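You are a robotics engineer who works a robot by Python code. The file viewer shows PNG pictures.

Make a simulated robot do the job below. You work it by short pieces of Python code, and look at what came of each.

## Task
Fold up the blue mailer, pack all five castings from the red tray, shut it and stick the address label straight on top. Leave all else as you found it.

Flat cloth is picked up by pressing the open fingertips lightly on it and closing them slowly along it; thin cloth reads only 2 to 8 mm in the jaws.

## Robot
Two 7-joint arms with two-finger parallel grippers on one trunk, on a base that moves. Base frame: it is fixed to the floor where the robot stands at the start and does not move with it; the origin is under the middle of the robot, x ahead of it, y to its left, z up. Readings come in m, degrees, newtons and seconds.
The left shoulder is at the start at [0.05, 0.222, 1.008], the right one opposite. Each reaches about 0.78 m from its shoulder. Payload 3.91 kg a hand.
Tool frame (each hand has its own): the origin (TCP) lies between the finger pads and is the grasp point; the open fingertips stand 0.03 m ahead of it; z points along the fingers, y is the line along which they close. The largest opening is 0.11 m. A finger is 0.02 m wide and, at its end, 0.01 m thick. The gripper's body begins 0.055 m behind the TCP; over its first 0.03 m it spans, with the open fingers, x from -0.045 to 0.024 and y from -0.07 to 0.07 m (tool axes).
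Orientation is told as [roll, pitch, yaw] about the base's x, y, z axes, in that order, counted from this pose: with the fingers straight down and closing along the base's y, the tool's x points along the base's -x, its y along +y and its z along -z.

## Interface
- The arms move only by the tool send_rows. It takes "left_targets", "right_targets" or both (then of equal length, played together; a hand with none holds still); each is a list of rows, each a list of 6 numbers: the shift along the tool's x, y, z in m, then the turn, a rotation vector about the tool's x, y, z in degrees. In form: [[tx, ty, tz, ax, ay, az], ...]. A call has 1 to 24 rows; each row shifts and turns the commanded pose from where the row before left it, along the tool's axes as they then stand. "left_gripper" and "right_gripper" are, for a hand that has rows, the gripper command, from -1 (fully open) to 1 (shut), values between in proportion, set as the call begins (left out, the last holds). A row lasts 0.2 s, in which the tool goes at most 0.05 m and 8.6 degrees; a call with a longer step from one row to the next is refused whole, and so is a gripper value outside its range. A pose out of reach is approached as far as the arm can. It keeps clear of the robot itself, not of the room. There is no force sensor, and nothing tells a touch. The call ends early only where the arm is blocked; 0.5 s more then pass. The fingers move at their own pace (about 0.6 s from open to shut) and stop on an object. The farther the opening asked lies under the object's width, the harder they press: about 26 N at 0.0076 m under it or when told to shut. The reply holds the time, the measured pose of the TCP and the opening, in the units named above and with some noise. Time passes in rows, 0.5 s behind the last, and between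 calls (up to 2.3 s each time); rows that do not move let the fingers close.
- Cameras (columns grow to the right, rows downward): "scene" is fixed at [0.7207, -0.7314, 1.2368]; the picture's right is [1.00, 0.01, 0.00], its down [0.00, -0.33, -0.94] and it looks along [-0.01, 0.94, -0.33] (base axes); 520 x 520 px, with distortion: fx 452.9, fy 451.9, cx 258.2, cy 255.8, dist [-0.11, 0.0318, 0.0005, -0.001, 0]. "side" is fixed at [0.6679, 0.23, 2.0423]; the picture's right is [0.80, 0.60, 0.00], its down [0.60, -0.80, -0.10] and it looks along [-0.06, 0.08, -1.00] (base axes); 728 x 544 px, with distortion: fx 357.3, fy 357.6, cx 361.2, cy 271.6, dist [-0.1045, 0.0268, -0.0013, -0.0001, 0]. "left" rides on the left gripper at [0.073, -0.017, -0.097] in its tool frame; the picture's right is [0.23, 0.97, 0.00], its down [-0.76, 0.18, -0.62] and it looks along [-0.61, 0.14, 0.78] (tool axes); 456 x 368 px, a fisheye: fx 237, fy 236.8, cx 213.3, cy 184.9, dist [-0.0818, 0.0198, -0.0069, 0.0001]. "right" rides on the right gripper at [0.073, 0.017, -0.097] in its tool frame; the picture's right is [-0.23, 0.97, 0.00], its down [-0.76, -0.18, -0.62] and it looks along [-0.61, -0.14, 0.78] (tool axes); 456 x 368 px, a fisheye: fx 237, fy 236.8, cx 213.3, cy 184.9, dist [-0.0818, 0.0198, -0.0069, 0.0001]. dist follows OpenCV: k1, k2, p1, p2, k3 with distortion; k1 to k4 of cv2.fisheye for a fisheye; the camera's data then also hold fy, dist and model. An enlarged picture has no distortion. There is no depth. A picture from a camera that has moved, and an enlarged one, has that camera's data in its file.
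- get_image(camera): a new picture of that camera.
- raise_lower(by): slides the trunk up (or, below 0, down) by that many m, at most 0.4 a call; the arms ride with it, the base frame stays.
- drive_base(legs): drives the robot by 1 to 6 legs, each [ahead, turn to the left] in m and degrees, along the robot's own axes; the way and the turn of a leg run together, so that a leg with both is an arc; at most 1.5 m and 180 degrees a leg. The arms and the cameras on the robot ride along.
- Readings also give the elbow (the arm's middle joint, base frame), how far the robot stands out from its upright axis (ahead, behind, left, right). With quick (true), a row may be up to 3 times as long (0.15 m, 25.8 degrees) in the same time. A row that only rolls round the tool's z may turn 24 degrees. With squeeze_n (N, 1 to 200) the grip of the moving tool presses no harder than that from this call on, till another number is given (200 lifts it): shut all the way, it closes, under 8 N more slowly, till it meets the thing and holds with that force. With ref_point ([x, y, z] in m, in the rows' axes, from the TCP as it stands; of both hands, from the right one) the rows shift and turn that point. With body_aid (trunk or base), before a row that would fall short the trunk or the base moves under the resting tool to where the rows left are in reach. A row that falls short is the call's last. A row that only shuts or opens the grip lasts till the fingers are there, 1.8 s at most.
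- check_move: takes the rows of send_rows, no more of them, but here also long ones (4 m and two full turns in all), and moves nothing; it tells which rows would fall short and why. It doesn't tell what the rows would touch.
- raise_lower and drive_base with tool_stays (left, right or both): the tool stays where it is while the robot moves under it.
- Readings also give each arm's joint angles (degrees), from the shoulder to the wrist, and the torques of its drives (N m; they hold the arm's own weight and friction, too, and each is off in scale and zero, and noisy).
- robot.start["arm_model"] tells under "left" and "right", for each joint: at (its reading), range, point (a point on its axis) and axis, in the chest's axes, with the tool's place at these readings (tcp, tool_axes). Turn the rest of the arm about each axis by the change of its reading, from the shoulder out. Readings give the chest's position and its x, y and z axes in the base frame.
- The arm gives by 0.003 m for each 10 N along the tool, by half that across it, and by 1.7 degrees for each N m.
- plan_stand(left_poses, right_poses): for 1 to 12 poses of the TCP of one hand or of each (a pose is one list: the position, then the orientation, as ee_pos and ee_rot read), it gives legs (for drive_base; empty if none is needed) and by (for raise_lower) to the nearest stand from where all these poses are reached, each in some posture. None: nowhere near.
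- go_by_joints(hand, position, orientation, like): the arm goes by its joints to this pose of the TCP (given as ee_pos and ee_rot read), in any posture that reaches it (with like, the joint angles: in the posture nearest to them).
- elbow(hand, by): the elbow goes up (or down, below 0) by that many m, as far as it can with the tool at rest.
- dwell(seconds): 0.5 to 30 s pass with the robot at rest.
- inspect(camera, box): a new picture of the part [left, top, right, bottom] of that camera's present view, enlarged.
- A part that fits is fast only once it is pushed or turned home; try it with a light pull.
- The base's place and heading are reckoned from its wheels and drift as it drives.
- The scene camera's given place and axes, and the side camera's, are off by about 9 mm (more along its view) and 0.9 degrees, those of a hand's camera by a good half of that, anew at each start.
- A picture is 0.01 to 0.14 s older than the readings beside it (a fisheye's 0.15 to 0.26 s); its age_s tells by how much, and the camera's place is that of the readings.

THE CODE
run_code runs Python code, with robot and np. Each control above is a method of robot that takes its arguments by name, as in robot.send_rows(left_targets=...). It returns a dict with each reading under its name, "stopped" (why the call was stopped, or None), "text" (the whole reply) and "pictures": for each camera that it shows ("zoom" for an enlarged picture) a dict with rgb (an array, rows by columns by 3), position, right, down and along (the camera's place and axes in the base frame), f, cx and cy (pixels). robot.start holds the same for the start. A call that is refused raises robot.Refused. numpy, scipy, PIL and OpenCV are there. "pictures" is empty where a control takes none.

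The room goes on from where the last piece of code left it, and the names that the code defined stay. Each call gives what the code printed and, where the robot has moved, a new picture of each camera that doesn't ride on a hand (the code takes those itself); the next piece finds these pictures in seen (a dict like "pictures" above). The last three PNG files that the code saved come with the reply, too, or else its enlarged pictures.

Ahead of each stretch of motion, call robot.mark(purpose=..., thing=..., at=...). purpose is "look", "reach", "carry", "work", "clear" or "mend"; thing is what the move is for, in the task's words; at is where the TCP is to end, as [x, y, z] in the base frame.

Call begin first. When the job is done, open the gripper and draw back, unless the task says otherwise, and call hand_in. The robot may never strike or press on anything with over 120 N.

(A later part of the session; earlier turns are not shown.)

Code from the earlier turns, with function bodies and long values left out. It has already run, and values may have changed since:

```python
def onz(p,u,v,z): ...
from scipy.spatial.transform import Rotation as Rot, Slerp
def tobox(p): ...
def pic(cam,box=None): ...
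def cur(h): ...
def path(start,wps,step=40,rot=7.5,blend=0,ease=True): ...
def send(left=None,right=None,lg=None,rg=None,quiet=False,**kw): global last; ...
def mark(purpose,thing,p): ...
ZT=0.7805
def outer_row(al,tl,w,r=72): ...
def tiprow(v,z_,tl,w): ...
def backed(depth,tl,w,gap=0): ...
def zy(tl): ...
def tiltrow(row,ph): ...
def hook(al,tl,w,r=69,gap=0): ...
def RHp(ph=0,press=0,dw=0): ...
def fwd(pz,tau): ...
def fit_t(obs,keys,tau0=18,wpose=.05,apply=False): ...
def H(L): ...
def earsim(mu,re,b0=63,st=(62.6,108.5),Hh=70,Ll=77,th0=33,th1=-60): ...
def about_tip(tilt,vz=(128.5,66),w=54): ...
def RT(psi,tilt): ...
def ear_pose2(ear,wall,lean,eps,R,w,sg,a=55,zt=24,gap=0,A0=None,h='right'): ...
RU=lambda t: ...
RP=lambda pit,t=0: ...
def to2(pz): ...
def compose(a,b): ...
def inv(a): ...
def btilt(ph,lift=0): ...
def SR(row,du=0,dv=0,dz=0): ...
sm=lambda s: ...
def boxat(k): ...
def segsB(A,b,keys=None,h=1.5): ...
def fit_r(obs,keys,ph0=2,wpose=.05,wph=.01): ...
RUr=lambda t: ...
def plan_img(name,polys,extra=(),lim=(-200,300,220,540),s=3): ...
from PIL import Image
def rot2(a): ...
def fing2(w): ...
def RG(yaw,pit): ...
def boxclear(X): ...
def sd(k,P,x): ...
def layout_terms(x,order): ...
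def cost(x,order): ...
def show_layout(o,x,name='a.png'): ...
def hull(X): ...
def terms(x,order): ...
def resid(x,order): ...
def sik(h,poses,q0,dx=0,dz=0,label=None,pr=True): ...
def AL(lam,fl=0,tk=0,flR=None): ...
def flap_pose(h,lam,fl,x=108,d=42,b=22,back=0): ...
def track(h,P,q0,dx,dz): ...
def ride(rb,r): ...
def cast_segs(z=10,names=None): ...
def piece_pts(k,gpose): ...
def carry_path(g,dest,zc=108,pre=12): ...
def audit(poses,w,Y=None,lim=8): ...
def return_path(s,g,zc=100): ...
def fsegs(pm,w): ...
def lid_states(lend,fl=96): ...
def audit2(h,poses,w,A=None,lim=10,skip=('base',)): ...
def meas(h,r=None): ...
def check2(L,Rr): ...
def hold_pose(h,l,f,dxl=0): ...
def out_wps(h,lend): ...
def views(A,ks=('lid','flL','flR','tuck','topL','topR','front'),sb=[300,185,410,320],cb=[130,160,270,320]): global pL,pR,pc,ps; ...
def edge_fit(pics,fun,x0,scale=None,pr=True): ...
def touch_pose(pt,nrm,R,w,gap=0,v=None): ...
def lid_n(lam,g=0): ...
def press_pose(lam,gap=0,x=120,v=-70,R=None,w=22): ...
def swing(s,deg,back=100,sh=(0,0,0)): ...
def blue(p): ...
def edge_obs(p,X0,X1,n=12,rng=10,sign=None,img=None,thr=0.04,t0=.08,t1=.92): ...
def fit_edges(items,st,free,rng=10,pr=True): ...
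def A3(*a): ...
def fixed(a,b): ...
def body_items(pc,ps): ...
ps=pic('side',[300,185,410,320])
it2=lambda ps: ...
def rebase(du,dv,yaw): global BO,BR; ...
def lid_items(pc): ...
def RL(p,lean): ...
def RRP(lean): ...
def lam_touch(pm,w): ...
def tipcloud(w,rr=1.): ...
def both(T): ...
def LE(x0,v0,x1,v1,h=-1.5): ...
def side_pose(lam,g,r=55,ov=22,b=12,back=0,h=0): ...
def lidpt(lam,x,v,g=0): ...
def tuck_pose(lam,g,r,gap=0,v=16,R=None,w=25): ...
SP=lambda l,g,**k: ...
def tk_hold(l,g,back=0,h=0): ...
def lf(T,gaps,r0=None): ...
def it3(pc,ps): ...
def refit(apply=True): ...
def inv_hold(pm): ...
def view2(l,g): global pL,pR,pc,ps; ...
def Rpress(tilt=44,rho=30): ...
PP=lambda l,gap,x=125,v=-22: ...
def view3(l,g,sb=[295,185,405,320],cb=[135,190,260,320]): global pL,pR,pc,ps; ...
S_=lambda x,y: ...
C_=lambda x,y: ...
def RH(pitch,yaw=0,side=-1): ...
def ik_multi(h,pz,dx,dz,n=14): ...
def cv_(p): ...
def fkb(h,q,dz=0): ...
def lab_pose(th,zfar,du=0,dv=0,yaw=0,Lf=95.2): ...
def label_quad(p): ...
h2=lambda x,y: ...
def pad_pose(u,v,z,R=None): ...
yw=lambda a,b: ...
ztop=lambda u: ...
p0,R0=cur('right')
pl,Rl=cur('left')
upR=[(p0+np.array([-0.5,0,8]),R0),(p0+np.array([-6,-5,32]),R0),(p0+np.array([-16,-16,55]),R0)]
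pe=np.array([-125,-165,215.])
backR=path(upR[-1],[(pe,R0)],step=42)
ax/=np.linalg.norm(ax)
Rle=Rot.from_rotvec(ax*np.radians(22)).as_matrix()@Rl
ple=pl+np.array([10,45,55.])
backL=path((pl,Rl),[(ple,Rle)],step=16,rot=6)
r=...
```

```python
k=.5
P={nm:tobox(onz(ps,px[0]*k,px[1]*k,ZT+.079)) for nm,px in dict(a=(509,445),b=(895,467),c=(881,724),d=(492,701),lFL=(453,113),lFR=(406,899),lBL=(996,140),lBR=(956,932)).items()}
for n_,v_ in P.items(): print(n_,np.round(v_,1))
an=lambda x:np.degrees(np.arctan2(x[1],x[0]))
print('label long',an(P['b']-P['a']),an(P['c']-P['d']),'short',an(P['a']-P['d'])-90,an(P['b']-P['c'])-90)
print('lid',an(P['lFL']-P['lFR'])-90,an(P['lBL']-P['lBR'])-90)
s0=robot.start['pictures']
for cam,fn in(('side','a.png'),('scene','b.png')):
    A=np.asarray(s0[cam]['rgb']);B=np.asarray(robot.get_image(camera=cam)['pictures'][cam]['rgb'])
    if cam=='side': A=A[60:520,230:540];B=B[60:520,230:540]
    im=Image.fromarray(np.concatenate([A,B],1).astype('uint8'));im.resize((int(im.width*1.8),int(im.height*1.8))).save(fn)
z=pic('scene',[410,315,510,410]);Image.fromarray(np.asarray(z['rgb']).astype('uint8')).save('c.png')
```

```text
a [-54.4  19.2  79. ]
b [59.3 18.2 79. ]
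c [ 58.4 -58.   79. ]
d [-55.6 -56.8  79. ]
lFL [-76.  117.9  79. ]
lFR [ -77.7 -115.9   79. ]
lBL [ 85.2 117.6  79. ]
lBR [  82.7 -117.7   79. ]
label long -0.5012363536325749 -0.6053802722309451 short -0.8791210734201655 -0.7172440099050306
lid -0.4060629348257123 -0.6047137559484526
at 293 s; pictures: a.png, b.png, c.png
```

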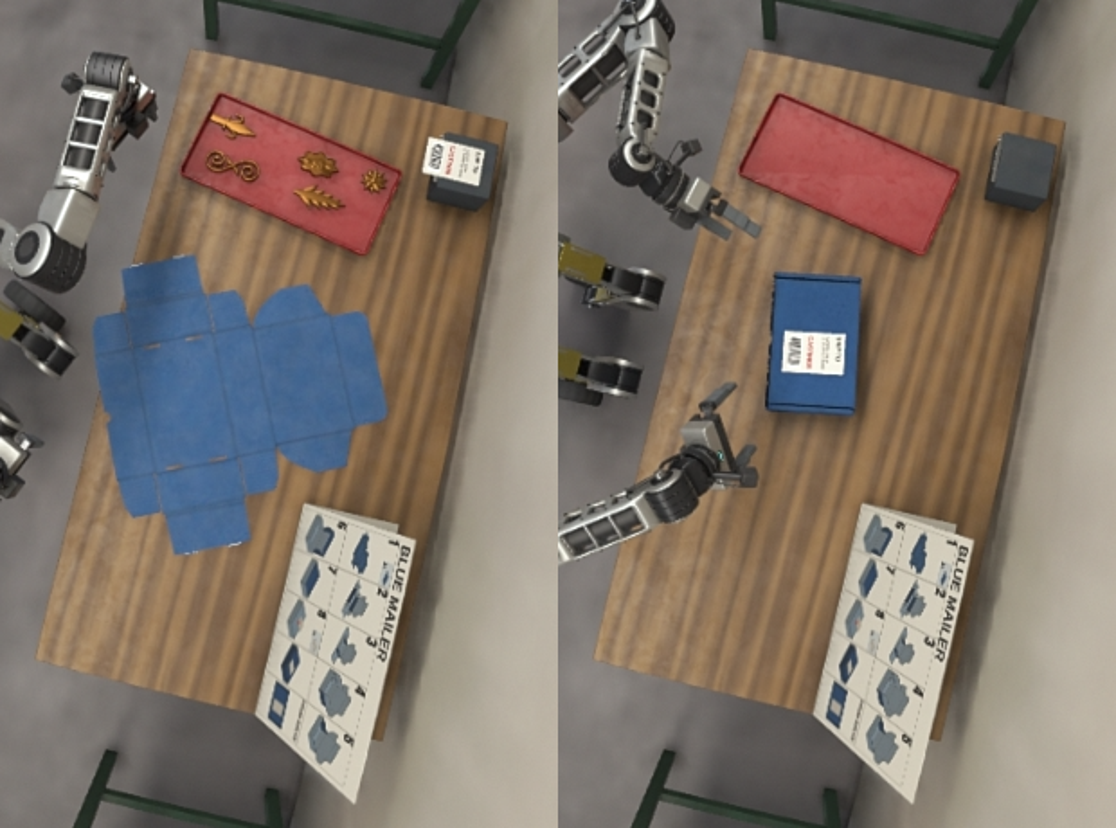

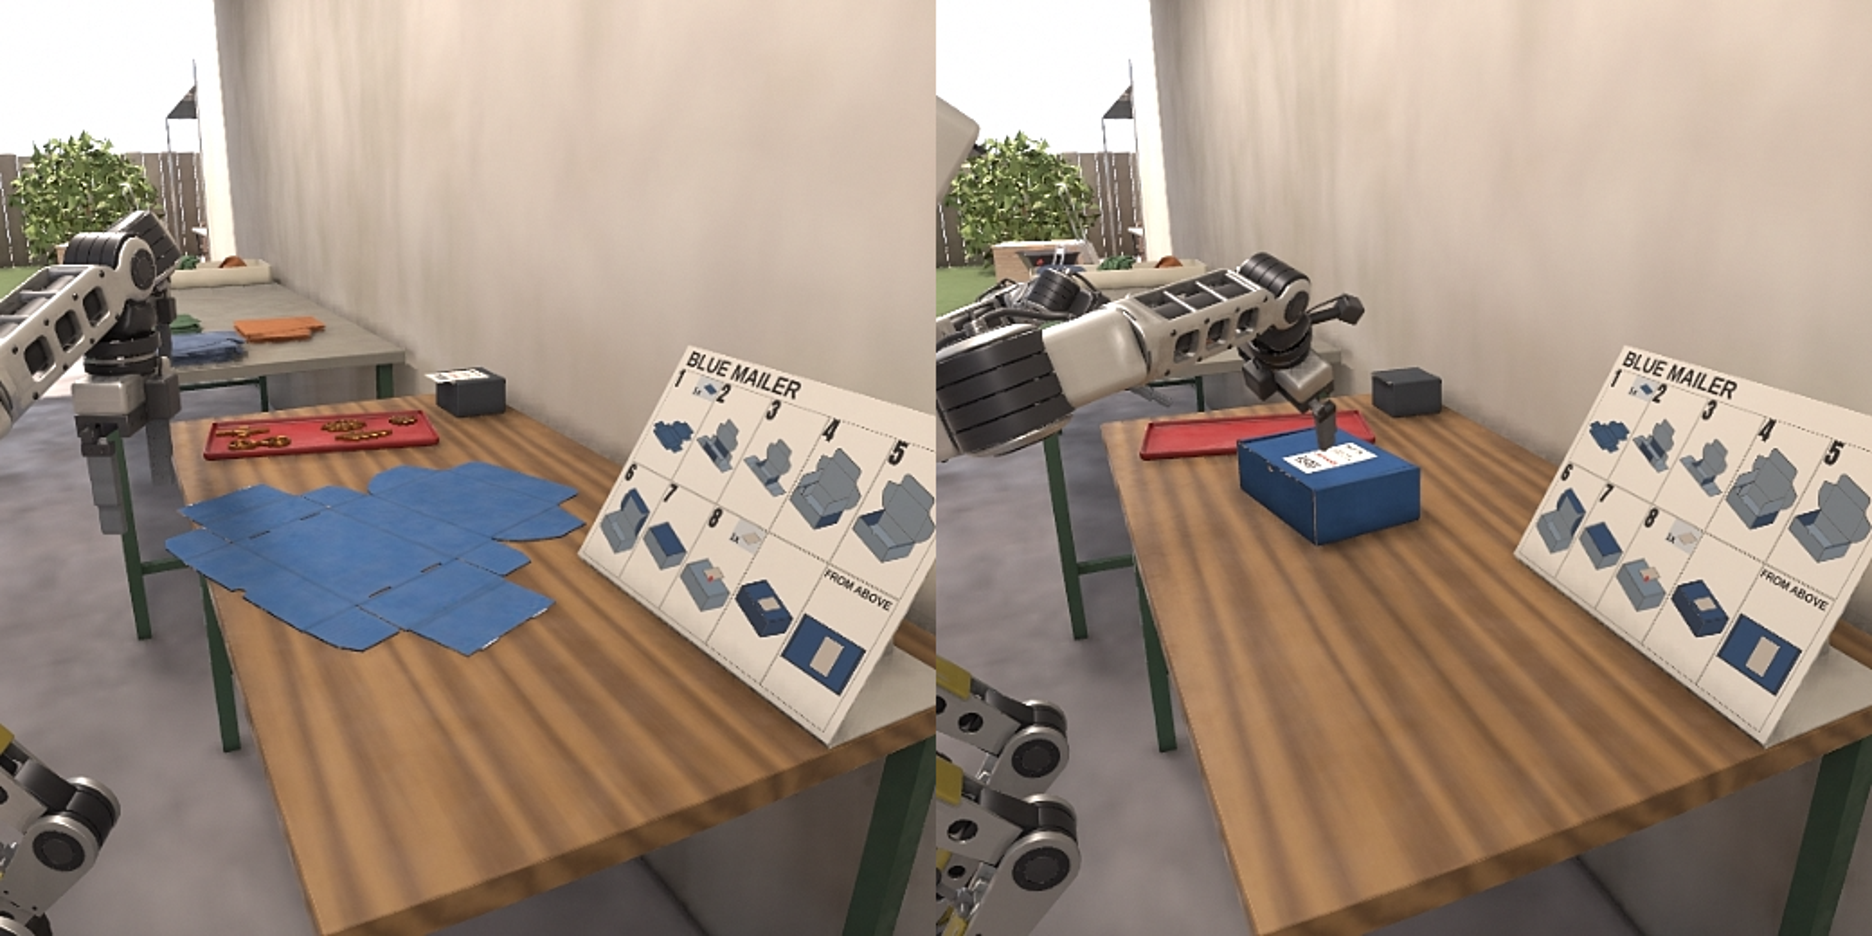

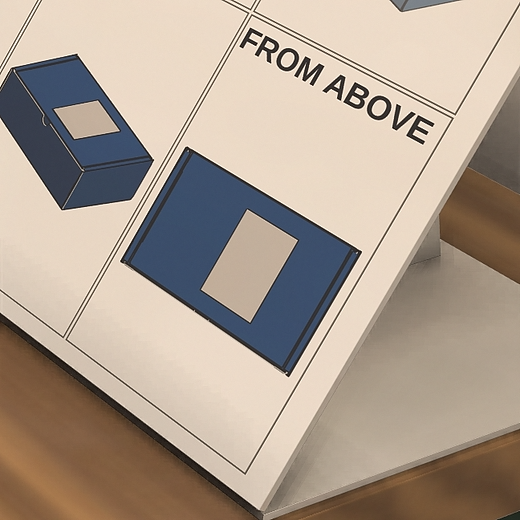

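Request:
hand_in()

```text
Handed in.
```

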